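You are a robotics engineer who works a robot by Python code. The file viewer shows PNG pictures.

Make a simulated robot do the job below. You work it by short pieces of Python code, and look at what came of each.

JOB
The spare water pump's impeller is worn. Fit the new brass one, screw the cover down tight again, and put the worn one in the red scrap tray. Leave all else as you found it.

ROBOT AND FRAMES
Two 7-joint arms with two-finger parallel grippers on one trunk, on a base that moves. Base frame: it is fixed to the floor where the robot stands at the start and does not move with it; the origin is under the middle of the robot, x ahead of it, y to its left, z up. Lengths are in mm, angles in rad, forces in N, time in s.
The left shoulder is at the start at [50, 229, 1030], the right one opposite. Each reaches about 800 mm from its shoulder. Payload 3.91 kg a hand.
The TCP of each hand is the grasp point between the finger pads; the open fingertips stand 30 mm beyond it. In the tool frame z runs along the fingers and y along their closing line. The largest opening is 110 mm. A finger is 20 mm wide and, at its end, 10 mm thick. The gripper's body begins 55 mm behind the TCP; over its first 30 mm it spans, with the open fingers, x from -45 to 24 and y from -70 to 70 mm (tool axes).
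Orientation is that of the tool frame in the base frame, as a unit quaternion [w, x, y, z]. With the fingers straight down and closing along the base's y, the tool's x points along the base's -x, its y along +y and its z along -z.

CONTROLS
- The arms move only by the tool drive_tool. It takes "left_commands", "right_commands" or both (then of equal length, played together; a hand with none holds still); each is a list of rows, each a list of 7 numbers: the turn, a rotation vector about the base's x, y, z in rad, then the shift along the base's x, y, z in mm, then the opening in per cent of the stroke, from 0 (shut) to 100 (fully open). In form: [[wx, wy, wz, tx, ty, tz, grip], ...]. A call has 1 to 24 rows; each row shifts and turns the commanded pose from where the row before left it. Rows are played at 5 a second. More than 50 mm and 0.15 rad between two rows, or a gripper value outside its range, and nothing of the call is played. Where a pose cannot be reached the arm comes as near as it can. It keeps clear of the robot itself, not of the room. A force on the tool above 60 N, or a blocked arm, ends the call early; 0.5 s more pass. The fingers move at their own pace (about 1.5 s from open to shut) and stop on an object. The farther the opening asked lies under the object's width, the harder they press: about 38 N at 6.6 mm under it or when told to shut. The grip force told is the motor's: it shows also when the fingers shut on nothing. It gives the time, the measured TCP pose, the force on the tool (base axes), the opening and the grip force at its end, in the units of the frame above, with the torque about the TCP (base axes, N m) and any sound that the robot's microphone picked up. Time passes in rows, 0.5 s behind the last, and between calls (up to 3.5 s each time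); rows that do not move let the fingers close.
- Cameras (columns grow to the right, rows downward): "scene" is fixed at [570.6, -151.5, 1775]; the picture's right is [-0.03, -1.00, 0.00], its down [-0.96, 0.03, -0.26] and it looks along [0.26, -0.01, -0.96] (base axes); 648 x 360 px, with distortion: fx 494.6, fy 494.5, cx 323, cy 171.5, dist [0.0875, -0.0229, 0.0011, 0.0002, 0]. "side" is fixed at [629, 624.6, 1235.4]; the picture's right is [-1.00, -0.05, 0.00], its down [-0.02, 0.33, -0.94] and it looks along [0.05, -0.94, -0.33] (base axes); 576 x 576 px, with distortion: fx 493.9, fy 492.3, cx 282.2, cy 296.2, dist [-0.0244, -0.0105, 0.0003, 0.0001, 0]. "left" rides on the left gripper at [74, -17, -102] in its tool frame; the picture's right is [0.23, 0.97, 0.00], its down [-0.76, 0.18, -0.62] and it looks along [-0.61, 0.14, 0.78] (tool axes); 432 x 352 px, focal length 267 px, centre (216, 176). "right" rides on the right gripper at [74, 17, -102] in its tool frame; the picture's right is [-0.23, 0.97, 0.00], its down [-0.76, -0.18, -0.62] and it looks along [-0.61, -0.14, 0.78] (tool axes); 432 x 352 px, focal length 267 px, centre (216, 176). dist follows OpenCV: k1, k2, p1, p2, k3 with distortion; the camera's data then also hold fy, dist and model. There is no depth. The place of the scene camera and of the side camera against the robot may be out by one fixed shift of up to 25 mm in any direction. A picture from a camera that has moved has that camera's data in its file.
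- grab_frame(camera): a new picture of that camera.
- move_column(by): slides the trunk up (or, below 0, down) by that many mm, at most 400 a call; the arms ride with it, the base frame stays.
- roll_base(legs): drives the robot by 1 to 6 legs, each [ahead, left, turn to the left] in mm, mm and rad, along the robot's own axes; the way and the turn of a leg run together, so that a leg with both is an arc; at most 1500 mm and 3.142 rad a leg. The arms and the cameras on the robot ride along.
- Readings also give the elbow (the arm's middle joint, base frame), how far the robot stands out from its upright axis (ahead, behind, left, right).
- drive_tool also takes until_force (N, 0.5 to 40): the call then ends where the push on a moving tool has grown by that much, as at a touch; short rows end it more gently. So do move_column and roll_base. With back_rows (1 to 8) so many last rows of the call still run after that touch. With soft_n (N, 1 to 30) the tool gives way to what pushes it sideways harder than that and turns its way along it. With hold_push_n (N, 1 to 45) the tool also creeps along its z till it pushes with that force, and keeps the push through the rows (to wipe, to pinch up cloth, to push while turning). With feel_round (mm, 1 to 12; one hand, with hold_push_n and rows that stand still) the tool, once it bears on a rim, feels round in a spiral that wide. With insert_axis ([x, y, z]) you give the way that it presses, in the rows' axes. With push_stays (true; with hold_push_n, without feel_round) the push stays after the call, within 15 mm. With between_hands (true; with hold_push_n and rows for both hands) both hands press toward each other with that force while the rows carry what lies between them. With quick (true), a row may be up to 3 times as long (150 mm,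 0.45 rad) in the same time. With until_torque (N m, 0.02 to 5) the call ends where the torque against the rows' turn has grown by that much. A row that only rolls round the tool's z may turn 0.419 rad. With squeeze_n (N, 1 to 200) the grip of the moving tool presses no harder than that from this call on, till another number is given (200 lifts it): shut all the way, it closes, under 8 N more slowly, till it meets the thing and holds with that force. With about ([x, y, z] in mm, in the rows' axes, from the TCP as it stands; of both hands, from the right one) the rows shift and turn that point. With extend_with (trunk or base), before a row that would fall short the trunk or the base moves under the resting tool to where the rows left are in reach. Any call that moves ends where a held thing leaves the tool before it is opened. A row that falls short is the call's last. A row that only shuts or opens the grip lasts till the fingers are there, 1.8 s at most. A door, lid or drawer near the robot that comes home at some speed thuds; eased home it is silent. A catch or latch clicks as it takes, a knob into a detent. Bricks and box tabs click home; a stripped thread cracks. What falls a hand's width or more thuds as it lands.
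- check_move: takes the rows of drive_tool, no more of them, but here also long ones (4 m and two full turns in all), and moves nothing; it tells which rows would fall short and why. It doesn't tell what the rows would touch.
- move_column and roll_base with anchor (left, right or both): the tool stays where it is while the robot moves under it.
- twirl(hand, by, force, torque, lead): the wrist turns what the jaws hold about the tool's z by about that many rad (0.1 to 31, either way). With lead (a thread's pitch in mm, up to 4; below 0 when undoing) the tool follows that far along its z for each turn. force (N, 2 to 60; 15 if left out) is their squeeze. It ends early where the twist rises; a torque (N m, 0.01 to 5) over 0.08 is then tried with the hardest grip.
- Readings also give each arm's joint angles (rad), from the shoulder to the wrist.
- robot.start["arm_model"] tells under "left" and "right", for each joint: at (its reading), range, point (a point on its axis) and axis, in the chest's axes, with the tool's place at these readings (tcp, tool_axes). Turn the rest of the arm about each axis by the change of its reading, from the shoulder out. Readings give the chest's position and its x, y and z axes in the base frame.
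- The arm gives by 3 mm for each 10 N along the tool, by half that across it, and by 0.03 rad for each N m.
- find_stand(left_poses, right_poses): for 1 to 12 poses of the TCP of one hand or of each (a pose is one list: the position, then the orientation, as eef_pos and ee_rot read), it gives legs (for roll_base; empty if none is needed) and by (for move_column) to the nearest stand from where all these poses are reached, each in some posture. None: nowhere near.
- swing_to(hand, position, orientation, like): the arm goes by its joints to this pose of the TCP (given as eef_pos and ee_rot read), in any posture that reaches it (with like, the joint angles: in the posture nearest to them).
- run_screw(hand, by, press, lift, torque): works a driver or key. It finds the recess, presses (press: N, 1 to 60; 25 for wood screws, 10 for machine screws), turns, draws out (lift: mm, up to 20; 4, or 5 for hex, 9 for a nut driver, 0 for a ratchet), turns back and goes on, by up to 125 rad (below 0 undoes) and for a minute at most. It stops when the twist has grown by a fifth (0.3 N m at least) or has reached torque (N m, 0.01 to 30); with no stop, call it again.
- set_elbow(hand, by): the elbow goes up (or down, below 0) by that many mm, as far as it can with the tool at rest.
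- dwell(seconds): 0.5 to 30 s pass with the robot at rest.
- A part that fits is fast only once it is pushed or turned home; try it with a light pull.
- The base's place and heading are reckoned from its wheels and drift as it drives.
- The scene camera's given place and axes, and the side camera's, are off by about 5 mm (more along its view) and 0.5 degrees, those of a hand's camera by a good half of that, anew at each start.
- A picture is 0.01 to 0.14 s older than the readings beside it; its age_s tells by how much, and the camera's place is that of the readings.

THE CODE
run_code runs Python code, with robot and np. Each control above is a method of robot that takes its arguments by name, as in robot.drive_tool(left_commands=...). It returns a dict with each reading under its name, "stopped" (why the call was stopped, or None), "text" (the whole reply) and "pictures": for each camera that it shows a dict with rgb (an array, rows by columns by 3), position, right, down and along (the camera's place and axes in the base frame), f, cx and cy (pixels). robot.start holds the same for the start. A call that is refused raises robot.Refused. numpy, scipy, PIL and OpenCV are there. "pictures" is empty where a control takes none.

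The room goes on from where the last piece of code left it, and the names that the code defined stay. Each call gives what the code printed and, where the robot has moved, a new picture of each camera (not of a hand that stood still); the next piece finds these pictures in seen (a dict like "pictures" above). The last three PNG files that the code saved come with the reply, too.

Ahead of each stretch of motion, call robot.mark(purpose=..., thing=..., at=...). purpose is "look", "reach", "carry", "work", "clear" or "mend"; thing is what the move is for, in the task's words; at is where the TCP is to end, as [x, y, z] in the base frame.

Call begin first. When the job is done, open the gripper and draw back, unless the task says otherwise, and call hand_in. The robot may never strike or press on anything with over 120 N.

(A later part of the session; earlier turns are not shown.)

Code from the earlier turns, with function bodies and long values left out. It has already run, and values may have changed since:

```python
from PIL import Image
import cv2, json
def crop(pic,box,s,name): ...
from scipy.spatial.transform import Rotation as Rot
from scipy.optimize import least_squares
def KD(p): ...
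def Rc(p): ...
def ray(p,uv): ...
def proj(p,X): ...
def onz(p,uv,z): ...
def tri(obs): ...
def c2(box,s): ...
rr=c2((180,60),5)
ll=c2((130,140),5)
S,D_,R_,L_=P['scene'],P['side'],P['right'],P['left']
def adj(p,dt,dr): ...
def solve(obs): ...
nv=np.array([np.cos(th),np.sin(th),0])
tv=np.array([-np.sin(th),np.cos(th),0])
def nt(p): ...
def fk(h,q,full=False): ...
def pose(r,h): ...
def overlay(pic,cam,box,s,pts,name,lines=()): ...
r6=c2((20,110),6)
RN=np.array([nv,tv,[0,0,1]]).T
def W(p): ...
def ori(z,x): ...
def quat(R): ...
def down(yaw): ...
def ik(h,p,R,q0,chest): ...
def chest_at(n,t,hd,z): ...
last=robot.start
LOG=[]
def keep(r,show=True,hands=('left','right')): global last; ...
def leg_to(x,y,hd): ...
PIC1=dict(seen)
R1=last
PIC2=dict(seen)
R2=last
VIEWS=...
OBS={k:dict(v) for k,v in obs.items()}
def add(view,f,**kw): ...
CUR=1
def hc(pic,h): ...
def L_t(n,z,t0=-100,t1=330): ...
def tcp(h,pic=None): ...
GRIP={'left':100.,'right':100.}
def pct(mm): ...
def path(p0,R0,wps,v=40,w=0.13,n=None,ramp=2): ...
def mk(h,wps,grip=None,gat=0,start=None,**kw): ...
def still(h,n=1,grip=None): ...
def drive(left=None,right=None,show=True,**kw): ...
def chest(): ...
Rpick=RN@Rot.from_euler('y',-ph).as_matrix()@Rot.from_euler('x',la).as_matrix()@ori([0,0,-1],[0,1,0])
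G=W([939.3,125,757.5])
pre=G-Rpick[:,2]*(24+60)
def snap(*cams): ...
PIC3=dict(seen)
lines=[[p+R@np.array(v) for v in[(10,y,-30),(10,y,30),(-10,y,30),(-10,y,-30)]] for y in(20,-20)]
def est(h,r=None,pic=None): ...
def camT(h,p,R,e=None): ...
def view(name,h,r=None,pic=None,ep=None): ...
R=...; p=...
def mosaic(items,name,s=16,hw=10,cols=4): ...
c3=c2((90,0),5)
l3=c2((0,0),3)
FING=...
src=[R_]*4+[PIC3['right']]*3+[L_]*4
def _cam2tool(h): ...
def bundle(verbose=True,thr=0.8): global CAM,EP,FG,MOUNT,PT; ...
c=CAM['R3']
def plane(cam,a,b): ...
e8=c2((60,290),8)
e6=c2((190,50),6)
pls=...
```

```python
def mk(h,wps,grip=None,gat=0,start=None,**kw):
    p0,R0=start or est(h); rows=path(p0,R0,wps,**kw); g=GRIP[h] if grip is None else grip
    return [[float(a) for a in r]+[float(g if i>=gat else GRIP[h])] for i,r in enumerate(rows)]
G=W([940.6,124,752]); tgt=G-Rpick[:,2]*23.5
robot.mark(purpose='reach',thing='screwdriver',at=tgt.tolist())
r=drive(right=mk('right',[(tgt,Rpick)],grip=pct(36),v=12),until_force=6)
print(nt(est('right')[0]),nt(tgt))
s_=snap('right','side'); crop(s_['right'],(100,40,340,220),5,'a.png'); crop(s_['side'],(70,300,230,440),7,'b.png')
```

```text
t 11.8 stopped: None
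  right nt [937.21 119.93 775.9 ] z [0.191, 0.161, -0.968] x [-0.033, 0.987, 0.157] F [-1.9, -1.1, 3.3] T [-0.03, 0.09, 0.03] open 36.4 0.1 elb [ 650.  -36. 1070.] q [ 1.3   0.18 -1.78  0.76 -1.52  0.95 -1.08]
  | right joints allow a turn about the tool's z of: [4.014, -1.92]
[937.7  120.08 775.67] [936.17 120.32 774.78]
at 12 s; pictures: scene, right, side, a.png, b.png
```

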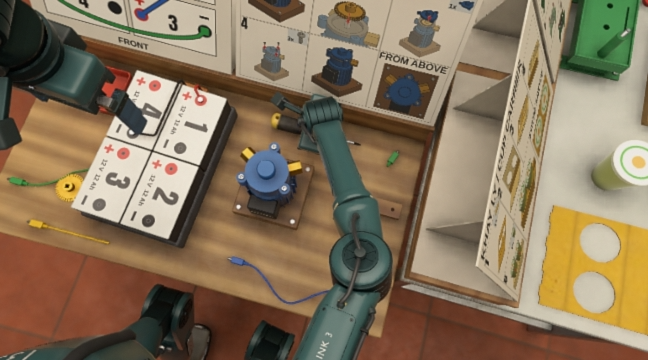

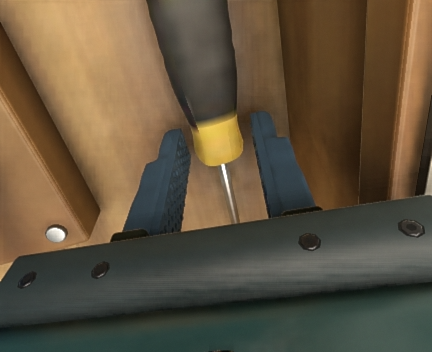

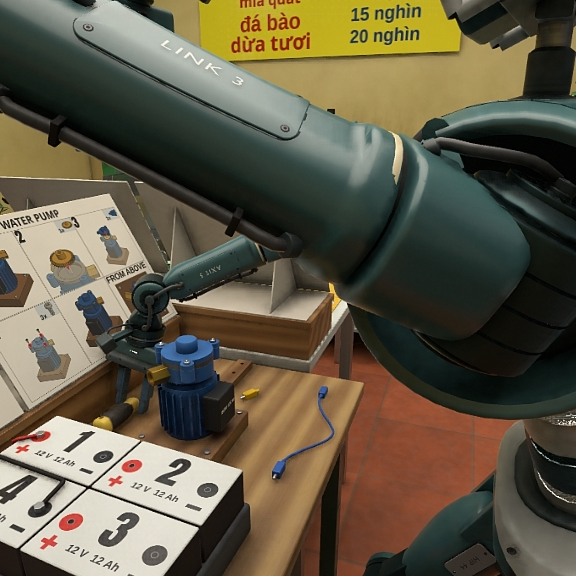

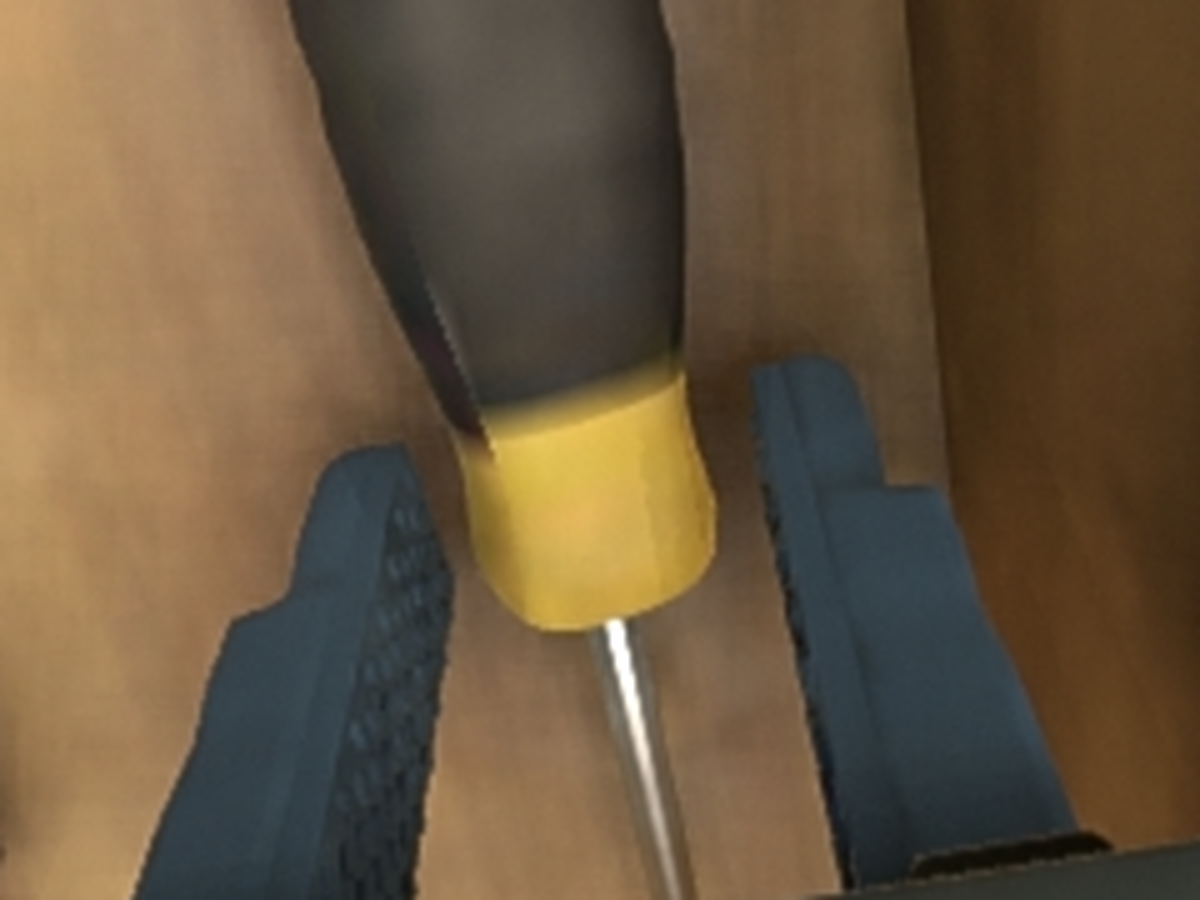

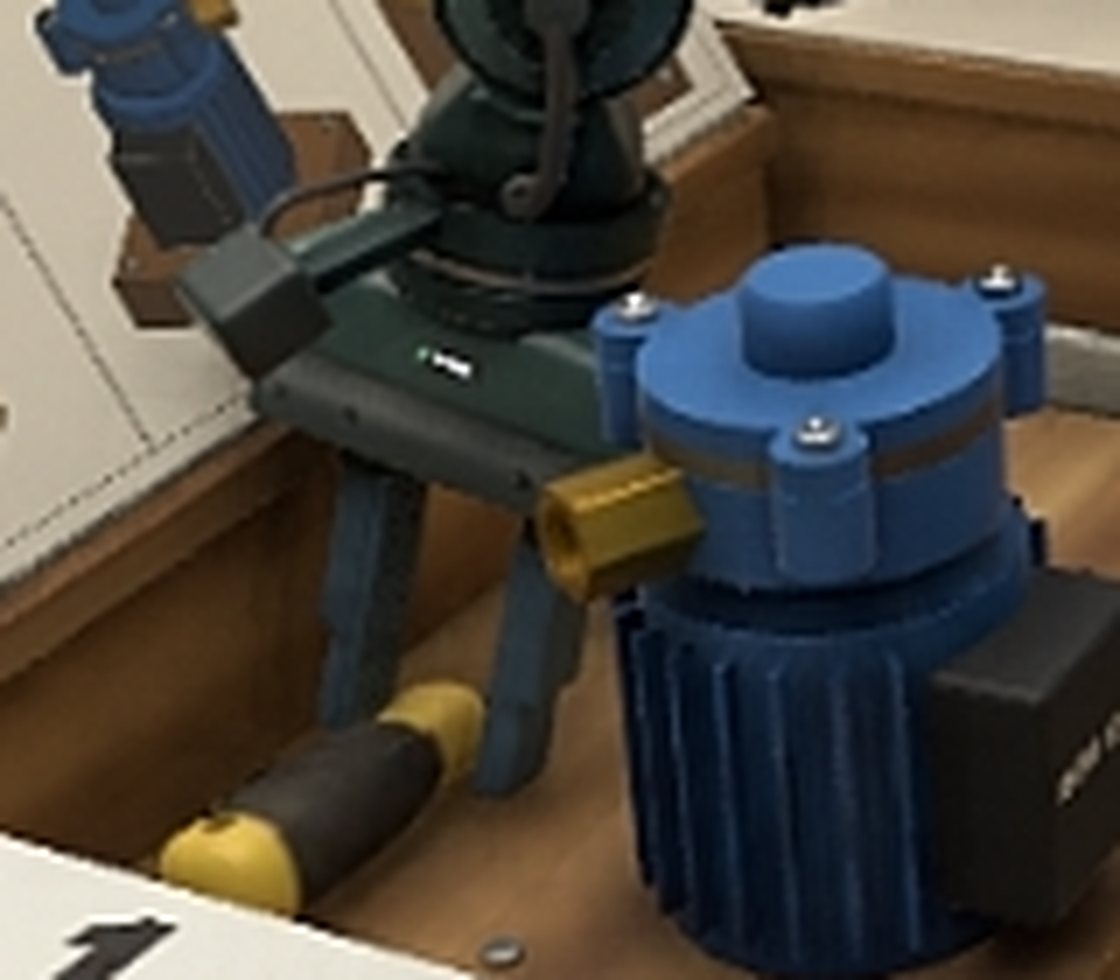

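```python
PICK=est('right')
r=drive(right=still('right',1,0))
s_=snap('right'); crop(s_['right'],(100,40,340,220),5,'a.png'); PICKPIC=s_['right']
```

```text
t 12.4 stopped: None
  right nt [935.18 119.73 774.7 ] z [0.188, 0.16, -0.969] x [-0.031, 0.987, 0.157] F [-3.1, 0.5, 2.7] T [-0.02, 0.1, -0.01] open 26.6 38.3 elb [ 650.  -36. 1070.] q [ 1.29  0.18 -1.78  0.76 -1.52  0.95 -1.08]
  | right joints allow a turn about the tool's z of: [4.014, -1.92]
at 12 s; pictures: scene, right, side, a.png
```

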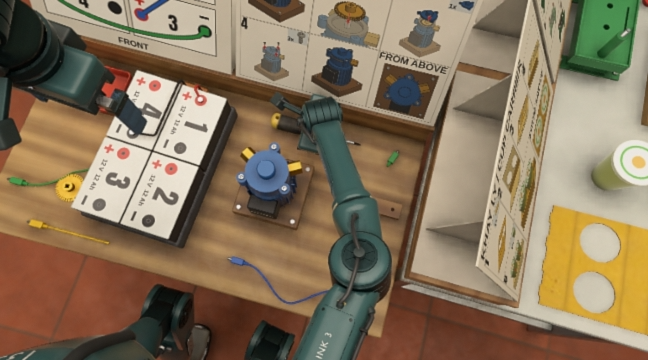

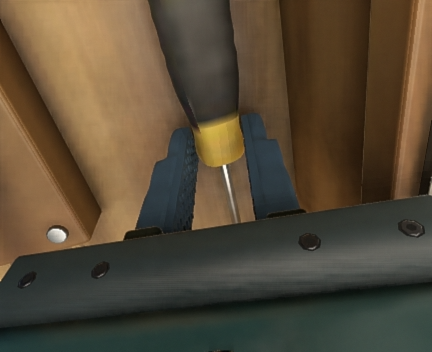

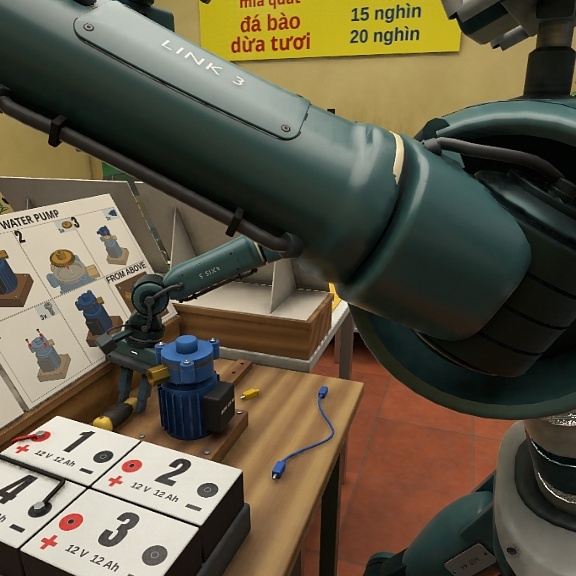

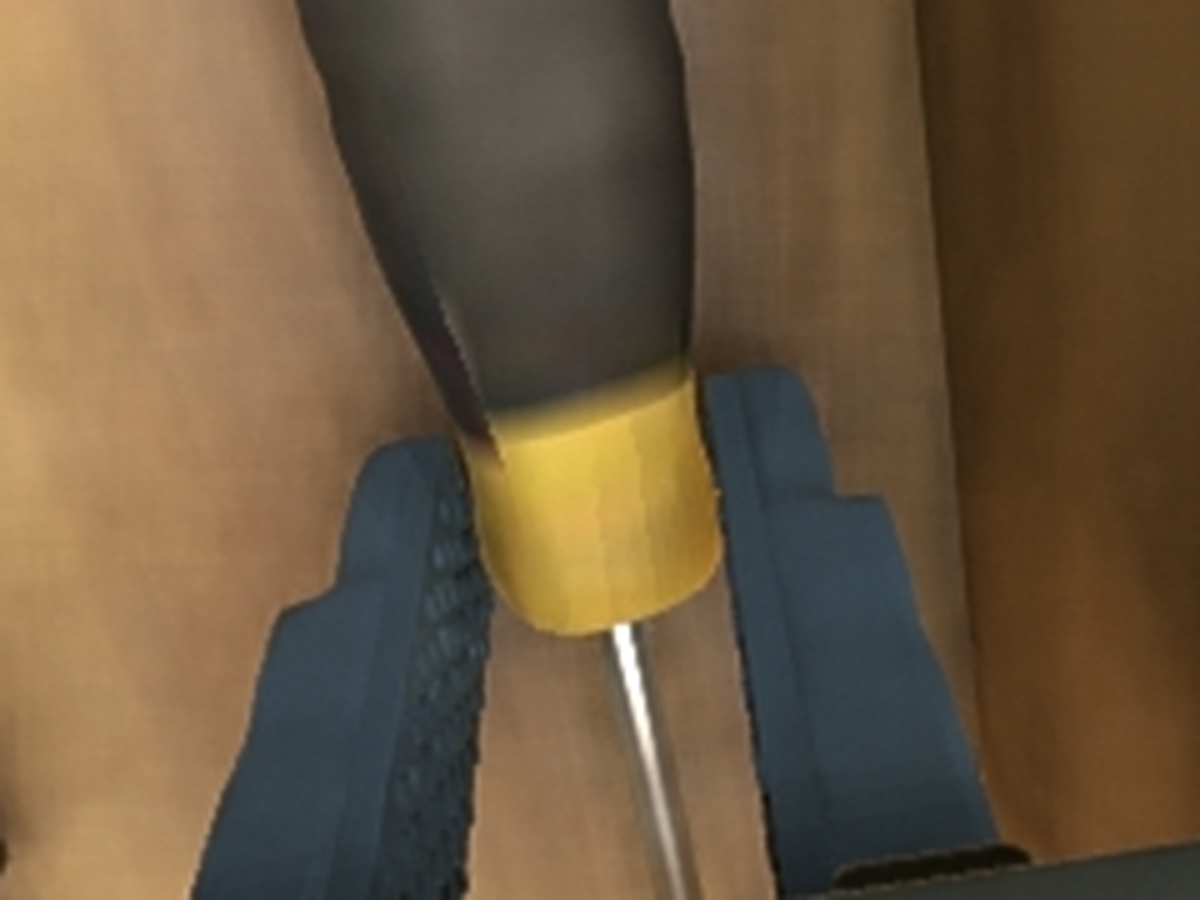

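```python
aR=np.array([-0.993,0,-0.12]);aR/=np.linalg.norm(aR); gR=np.array([0,0,23.])
def Rhand(beta):  # right hand orientation for a driver pointing to -t, tip down by beta
    b=beta+np.arcsin(.12); return RN@ori([0,np.sin(b),-np.cos(b)],[0,np.cos(b),np.sin(b)])
be=np.radians(45); H=W([760,230,1060]); RH=Rhand(be); aw=RH@aR; print(RN.T@aw)
RL=ori(aw,-nv)
p0,R0=est('right')
Rm=Rhand(np.radians(14))
wR=[(p0-R0[:,2]*110,R0),(W([885,130,995]),Rm),(H-RH@gR,RH)]
rowsR=mk('right',wR,v=32)
rowsL=mk('left',[(H-aw*135,RL)],grip=pct(52),n=len(rowsR),ramp=4)
print(len(rowsR)); print(robot.check_move(left_commands=rowsL,right_commands=rowsR)['text'])
print(ik('right',H-RH@gR,RH,np.array(last['right_joint angles']),chest()),ik('left',H-aw*50,RL,np.array(last['left_joint angles']),chest()))
```

```text
[-0.   -0.71 -0.71]
15
every row is in reach
(array([ 1.52,  0.7 , -1.4 ,  1.83, -1.06,  0.95, -0.66]), np.float64(0.0006629248260225185), array([ 513.7 , -348.03, 1148.23])) (array([ 1.5 ,  0.79, -1.25,  1.93, -1.25,  1.1 , -1.95]), np.float64(0.0006244453091048504), array([ 808.06,  449.02, 1148.91]))
at 12 s; pictures: scene, side
```

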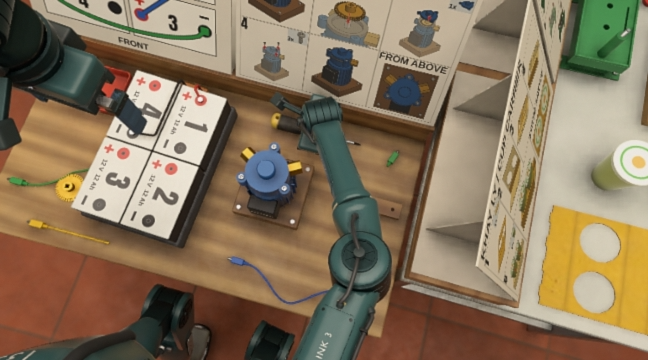

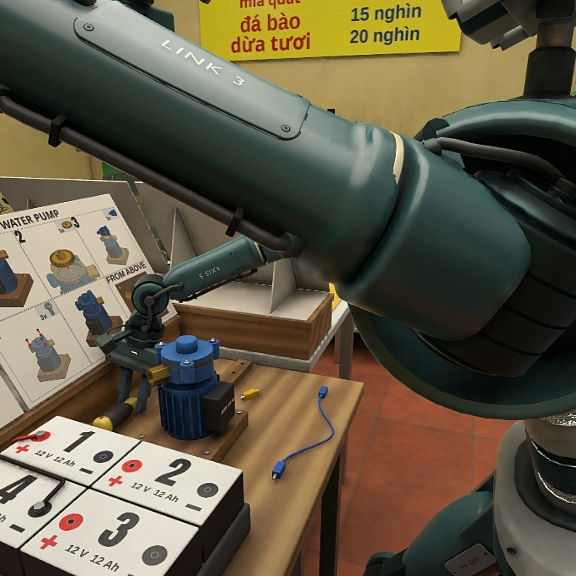

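```python
robot.mark(purpose='carry',thing='screwdriver',at=(H-RH@gR).tolist())
r=drive(left=rowsL,right=rowsR)
```

```text
t 13.9 stopped: stopped in row 6 (right hand): the held thing left the tool; the commanded pose is now the measured one
  left nt [ 741.88  326.99 1225.1 ] z [0.001, -0.144, -0.99] x [-0.998, 0.061, -0.01] F [-0.5, 0.3, 0.4] T [-0.01, -0.04, 0.01] open 52.1 0.0 elb [ 644.  614. 1295.] q [ 2.08  0.58 -1.42  1.63 -1.04  1.81 -1.93]
  right nt [917.17 102.66 867.2 ] z [0.192, 0.162, -0.968] x [-0.032, 0.987, 0.159] F [0.4, 0.3, 0.3] T [0.0, 0.01, 0.0] open 0.0 26.7 elb [ 647.  -96. 1126.] q [ 1.48  0.37 -1.78  1.13 -1.54  1.06 -0.9 ]
  | left joints allow a turn about the tool's z of: [1.047, -5.585] | right joints allow a turn about the tool's z of: [3.84, -2.094] | stopped in row 6 (right hand): the held thing left the tool; the commanded pose is now the measured one
at 14 s; pictures: scene, right, left, side
```

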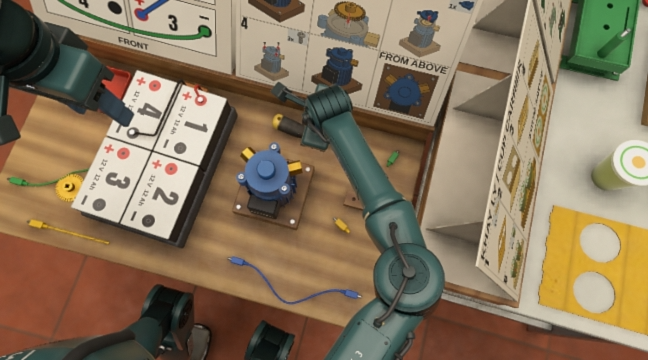

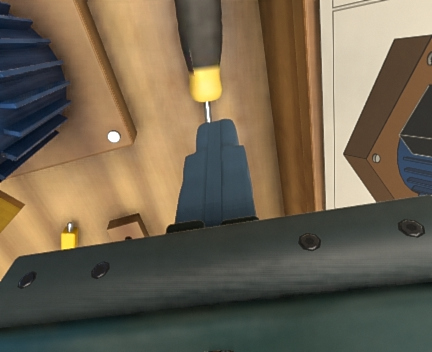

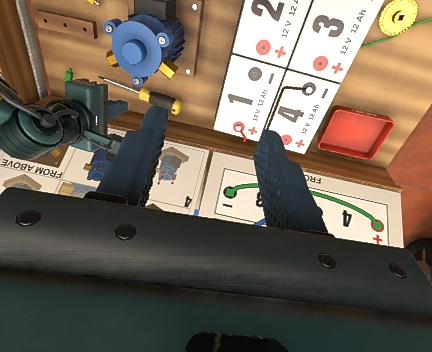

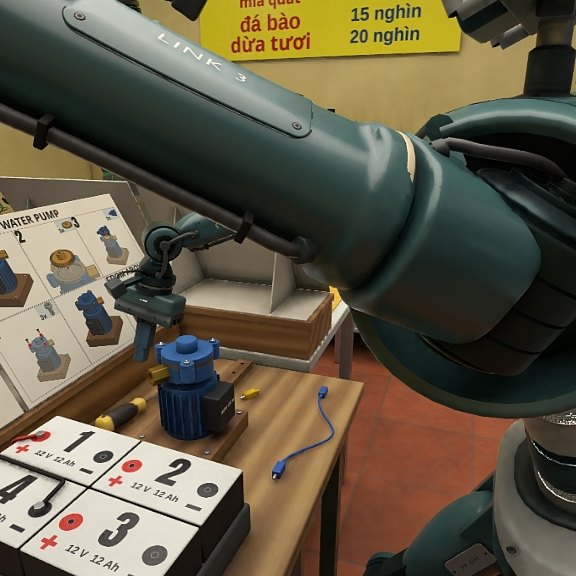

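```python
import os; print(os.listdir('.'))
PIC5=dict(seen); R5=last
view('R5','right'); view('L5','left')
crop(PIC5['right'],(120,0,280,150),7,'a.png')
crop(PIC5['side'],(85,375,175,445),12,'b.png')
crop(D_,(85,375,175,445),12,'c.png')
```

```text
['now.json', '.link', '.new', 'a.png', '.mark', 'c.png', '.shown', 'printed.txt', 'pics', 'b.png']
at 14 s; pictures: a.png, b.png, c.png
```

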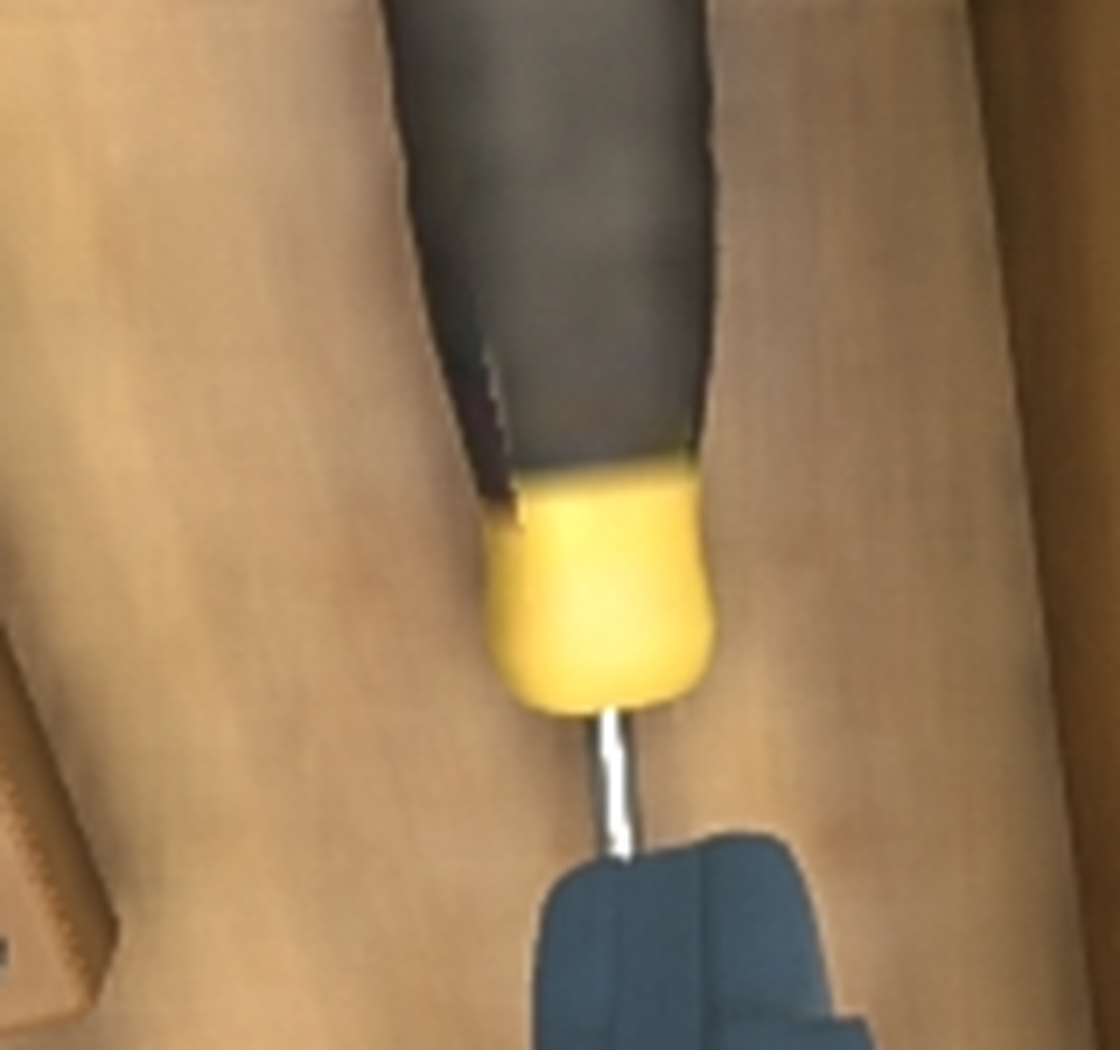

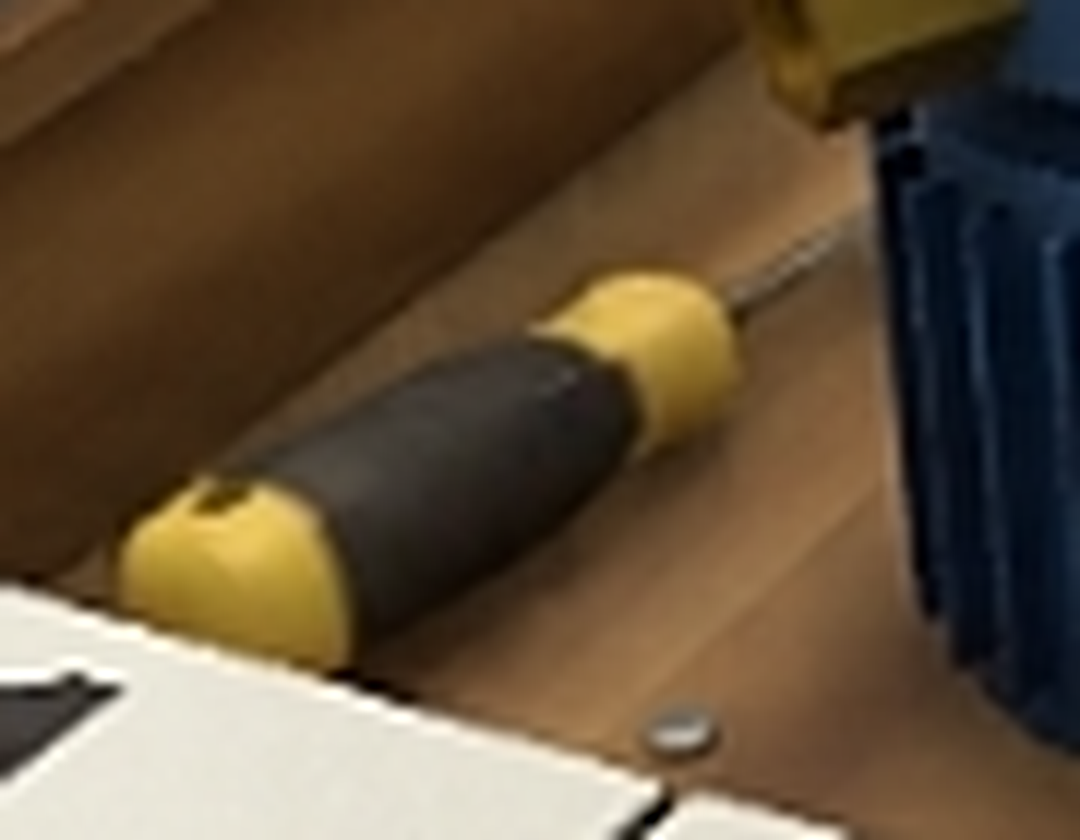

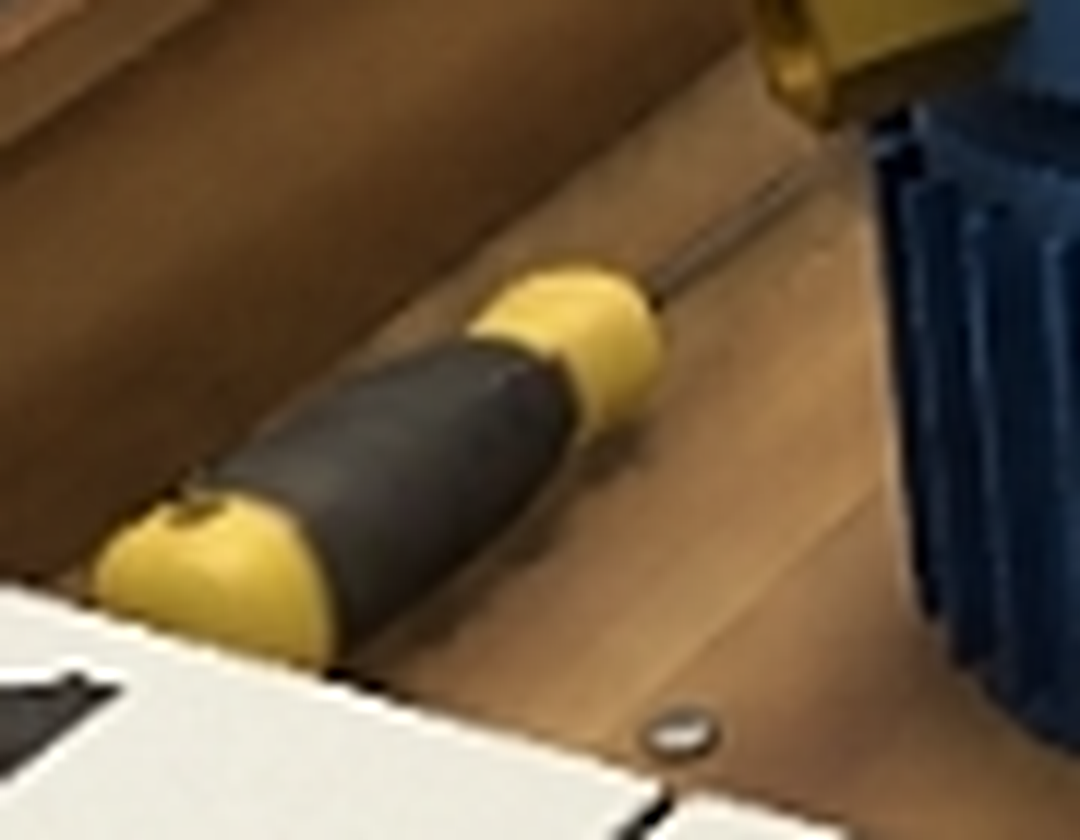

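```python
view('R4','right',LOG[-2],PICKPIC)
a5=c2((120,0),7); e12=c2((85,375),12); c4=c2((100,40),5)
def C_(v): 
    c,h,_=VIEWS[v]; return camT(h,*c['tool'])
print('seam old',[ (nt(x[0]),x[1]) for x in [tri([(C_('R3'),c3(582,440)),(CAM['D'],e12(555,357))]),tri([(C_('R4'),c4(503,463)),(CAM['D'],e12(555,357))])]])
print('seam new',[ (nt(x[0]),x[1]) for x in [tri([(C_('R5'),a5(520,522)),(CAM['D'],e12(618,362))])]])
# collar as a ball: centre and radius
print('collar old',[(nt(x[0]),x[1]) for x in [tri([(C_('R3'),c3(654,505)),(CAM['D'],e12(578,352))]),tri([(C_('R4'),c4(600,530)),(CAM['D'],e12(578,352))]),tri([(C_('R4'),c4(600,530)),(C_('R3'),c3(654,505))])]])
print('collar new',[(nt(x[0]),x[1]) for x in [tri([(C_('R5'),a5(600,620)),(CAM['D'],e12(652,358))])]])
p,R=VIEWS['R4'][0]['tool']; print(R.T@(tri([(C_('R4'),c4(600,530)),(CAM['D'],e12(578,352))])[0]-p))
crop(PIC5['left'],(90,60,200,130),11,'a.png')
crop(PIC5['scene'],(260,100,370,160),11,'b.png')
crop(PICKPIC,(180,100,260,180),14,'c.png')
```

```text
seam old [(array([932.2 , 135.24, 759.03]), [0.4, 0.4]), (array([932.03, 134.17, 758.78]), [0.4, 0.4])]
seam new [(array([921.61, 132.86, 759.3 ]), [0.5, 0.5])]
collar old [(array([940.63, 120.94, 749.51]), [1.3, 1.3]), (array([940.3 , 119.85, 749.16]), [0.3, 0.3]), (array([940.01, 124.56, 760.31]), [0.3, 0.3])]
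collar new [(array([927.85, 118.33, 749.99]), [0.3, 0.3])]
[-4.14 -0.32 26.37]
at 14 s; pictures: a.png, b.png, c.png
```

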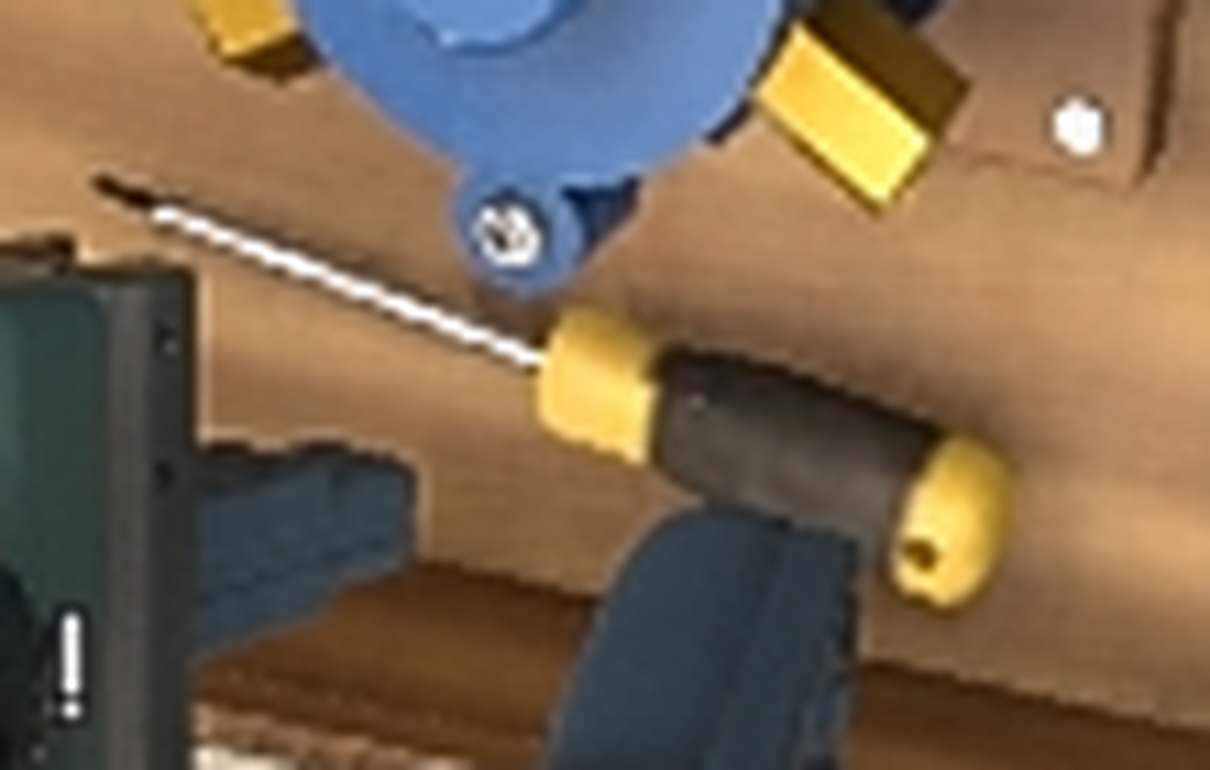

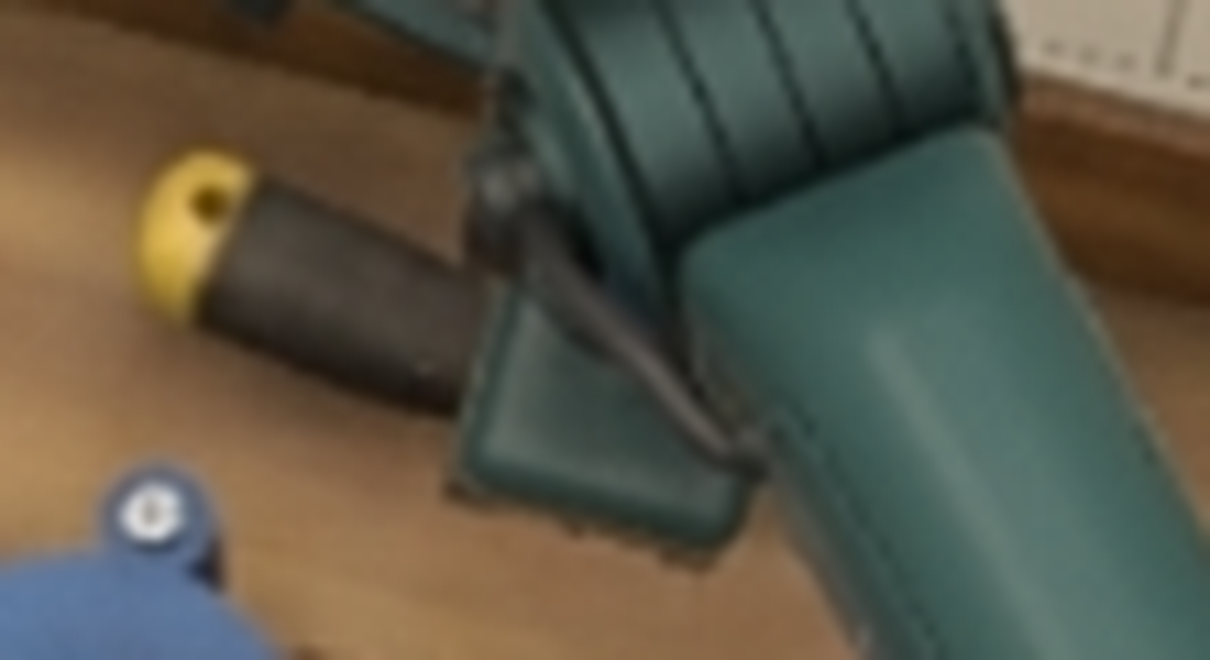

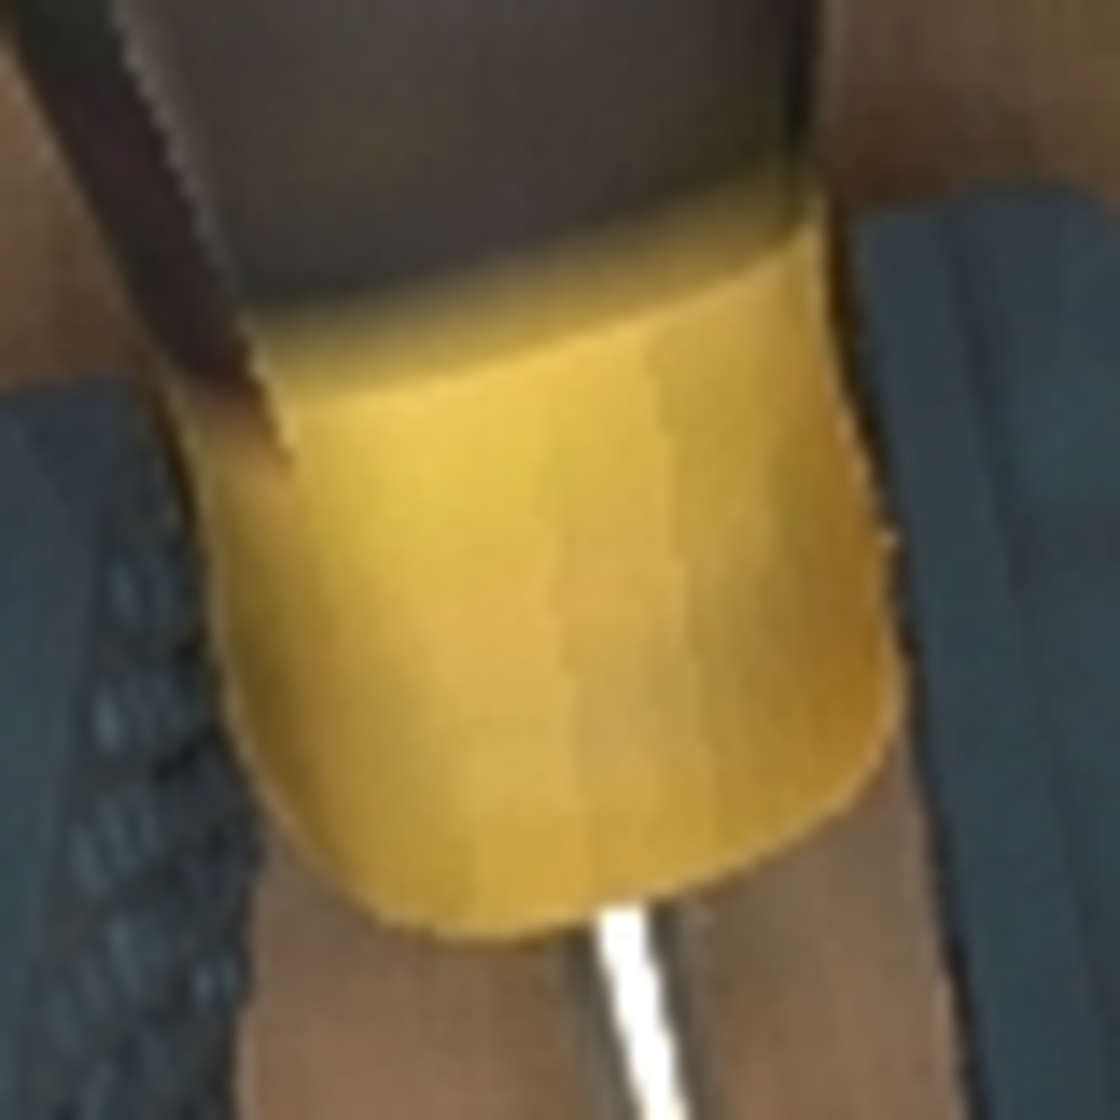

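```python
l11=c2((90,60),11); s11=c2((260,100),11)
cm=camT('right',np.zeros(3),np.eye(3))
print('rail corner',[onz(cm,uv,-55) for uv in[(20,257),(432,196),(200,227)]])
print('hole',[(nt(x[0]),x[1]) for x in [tri([(C_('L5'),l11(919,552)),(CAM['D'],e12(222,497)),(CAM['S'],s11(208,203))])]])
cR5=C_('R5'); cL5=C_('L5')
for a,b in [((385,5),(712,5)),((405,150),(718,140)),((430,330),(713,300)),((478,495),(697,460)),((486,560),(702,550)),((486,625),(714,620))]:
    A,B=onz(cR5,a5(*a),751.5),onz(cR5,a5(*b),751.5); print(nt((A+B)/2),np.linalg.norm(A-B).round(1))
print('tip',nt(onz(cL5,l11(93,180),741)),'collar',nt(onz(cL5,l11(543,362),750)),'butt',nt(onz(cL5,l11(1005,535),755)),nt(onz(CAM['S'],s11(138,228),755)))
print('shaft',nt(onz(cR5,a5(610,720),749)),nt(onz(cR5,a5(620,850),747.5)))
for a,b in[((790,370),(745,500)),((940,440),(895,540))]: print(nt(onz(cL5,l11(*a),753)),nt(onz(cL5,l11(*b),753)))
for a,b in[((262,180),(198,322)),((350,212),(300,365)),((430,248),(385,400))]:
    A,B=onz(CAM['S'],s11(*a),754),onz(CAM['S'],s11(*b),754); print(nt((A+B)/2),np.linalg.norm(A-B).round(1))
# table height from the foot of the pump's board and of the ledge
c=C_('R4'); 
print('board foot',[(nt(x[0]),x[1]) for x in [tri([(C_('R3'),c3(205,773)),(C_('R5'),a5(118,925)),(CAM['R2'],c2((170,0),5)(606,222)),(CAM['R1'],c2((190,40),6)(549,785))])]])
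```

```text
rail corner [array([ 21.35, -55.91, -55.  ]), array([ 21.35,  56.61, -55.  ]), array([ 22.66,  -0.08, -55.  ])]
hole [(array([941.46, 196.82, 770.78]), [0.9, 0.5, 0.7])]
[937.67 179.23 751.5 ] 33.8
[935.84 166.85 751.5 ] 33.4
[932.8  150.93 751.5 ] 31.5
[930.4  134.35 751.5 ] 25.5
[929.12 126.01 751.5 ] 25.3
[928.   118.48 751.5 ] 27.2
tip [913.83   6.12 741.  ] collar [927.8  107.37 750.  ] butt [941.11 210.39 755.  ] [938.38 212.55 755.  ]
shaft [926.49 106.59 749.  ] [923.93  90.07 747.5 ]
[916.23 161.6  753.  ] [947.29 153.   753.  ]
[924.16 194.34 753.  ] [948.79 186.25 753.  ]
[939.03 193.57 754.  ] 32.7
[936.47 172.97 754.  ] 33.9
[933.65 154.96 754.  ] 33.4
board foot [(array([859.52,  94.99, 739.41]), [0.6, 0.5, 1.2, 0.9])]
at 14 s; pictures: none, as the robot has not moved
```

```python
ph=np.radians(9); yw=np.radians(-5.5)
Rp2=RN@Rot.from_euler('z',yw).as_matrix()@Rot.from_euler('y',-ph).as_matrix()@Rot.from_euler('x',np.radians(1.5)).as_matrix()@ori([0,0,-1],[0,1,0]); print(RN.T@Rp2)
G2=W([935.0,162,755]); tgt=G2-Rp2[:,2]*18.5
for v in [(24,56,-55),(-24,56,-55),(10,-30.5,30),(-10,-30.5,30),(-24,-56,-55),(24,-56,-55)]: print(v,nt(tgt+Rp2@v))
print(ik('right',tgt,Rp2,np.array(last['right_joint angles']),chest()))
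rows=mk('right',[(tgt-Rp2[:,2]*36,Rp2)],grip=pct(41),v=18)
robot.mark(purpose='mend',thing='screwdriver',at=tgt.tolist())
r=drive(right=rows)
view('R6','right',pic=snap('right')['right']); c=C_('R6'); p,R=est('right')
overlay(VIEWS['R6'][0],c,(100,20,340,220),5,[G2,W([928,118.5,752]),W([937.7,179,756]),tgt+Rp2@[0,0,18.5]],'a.png',[[tgt+Rp2@np.array(v) for v in[(10,y,0),(10,y,30),(-10,y,30),(-10,y,0)]] for y in(20.5,-20.5)])
```

```text
[[ 0.09  0.98  0.16]
 [ 1.   -0.09  0.01]
 [ 0.03  0.16 -0.99]]
(24, 56, -55) [980.63 179.78 836.95]
(-24, 56, -55) [976.23 131.99 835.71]
(10, -30.5, 30) [907.75 174.97 739.13]
(-10, -30.5, 30) [905.92 155.06 738.62]
(-24, -56, -55) [866.12 142.6  818.19]
(24, -56, -55) [870.52 190.38 819.43]
(array([ 1.3 , -0.03, -1.85,  0.6 , -1.59,  1.06, -0.87]), np.float64(0.0010478806359776654), array([ 635.17, -166.69, 1070.  ]))
t 15.9 stopped: None
  right nt [926.19 162.04 806.9 ] z [0.157, 0.013, -0.987] x [0.09, 0.996, 0.028] F [-0.2, 0.6, 0.2] T [-0.02, 0.0, 0.04] open 40.8 0.1 elb [ 660.    1. 1094.] q [ 1.38  0.05 -1.85  0.77 -1.6   1.1  -0.78]
  | right joints allow a turn about the tool's z of: [3.665, -2.094]
at 16 s; pictures: scene, right, side, a.png
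```

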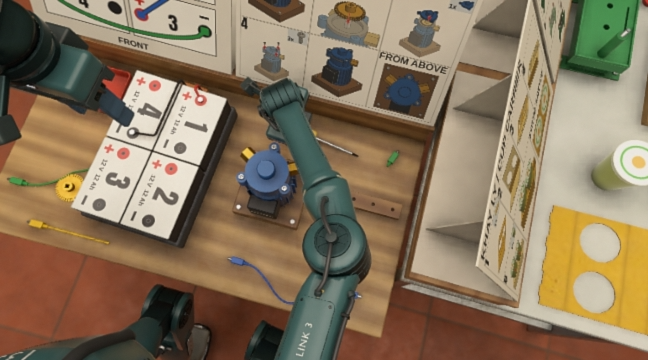

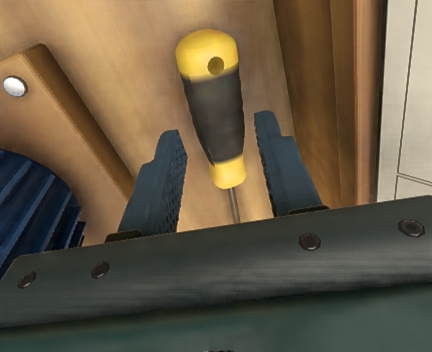

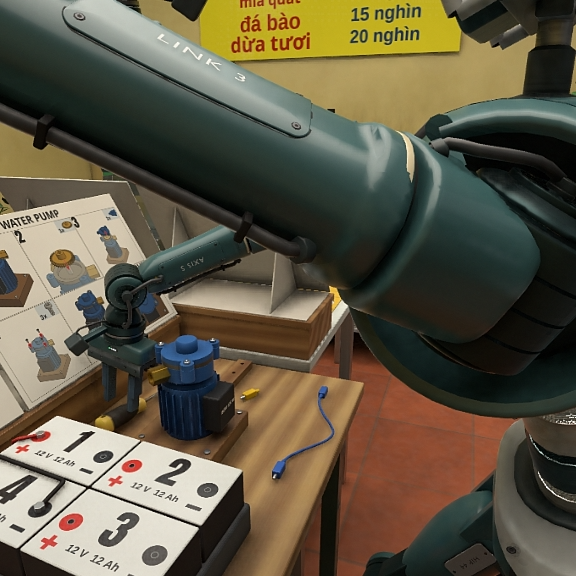

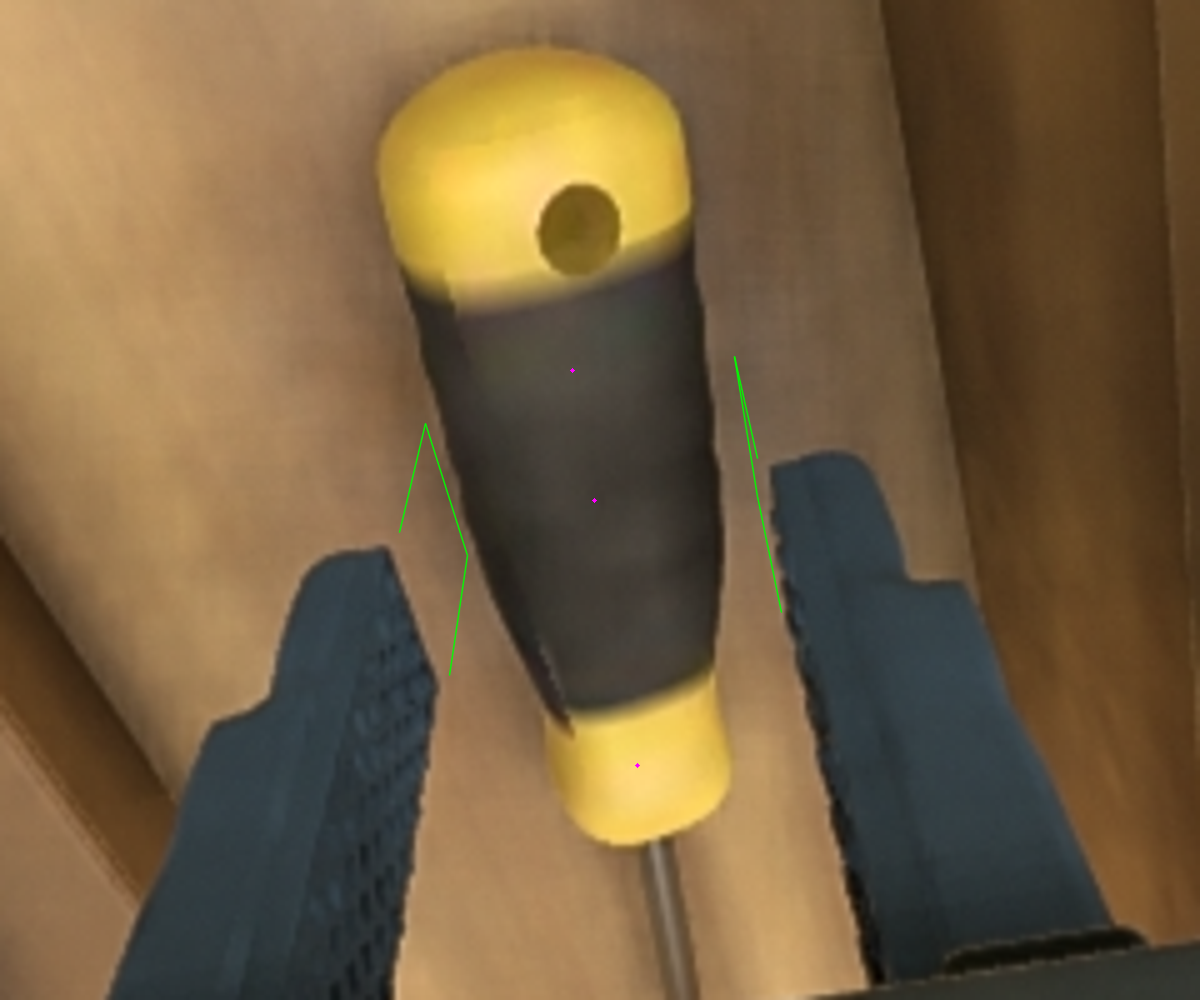

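```python
tgt=tgt+W([-0.8,0,0])
r=drive(right=mk('right',[(tgt+Rp2[:,2]*1.5,Rp2)],v=5,ramp=1.5),until_force=3)
PICK2=est('right'); print(nt(PICK2[0]),nt(tgt))
s_=snap('right','side'); crop(s_['right'],(100,20,340,220),5,'a.png'); crop(s_['side'],(70,300,230,440),7,'b.png')
```

```text
t 18.4 stopped: stopped in row 9 (right hand): the force on the tool changed by as much as was asked; the commanded pose now lies on the row's line, as far along as the tool got
  right nt [931.54 162.   773.4 ] z [0.159, 0.015, -0.987] x [0.088, 0.996, 0.029] F [0.0, 0.5, 0.7] T [0.0, 0.02, 0.01] open 40.8 0.0 elb [ 658.   27. 1069.] q [ 1.3  -0.02 -1.84  0.61 -1.6   1.06 -0.87]
  | right joints allow a turn about the tool's z of: [3.84, -2.094] | stopped in row 9 (right hand): the force on the tool changed by as much as was asked; the commanded pose now lies on the row's line, as far along as the tool got
[931.81 161.67 774.14] [931.27 161.8  773.27]
at 18 s; pictures: scene, right, side, a.png, b.png
```

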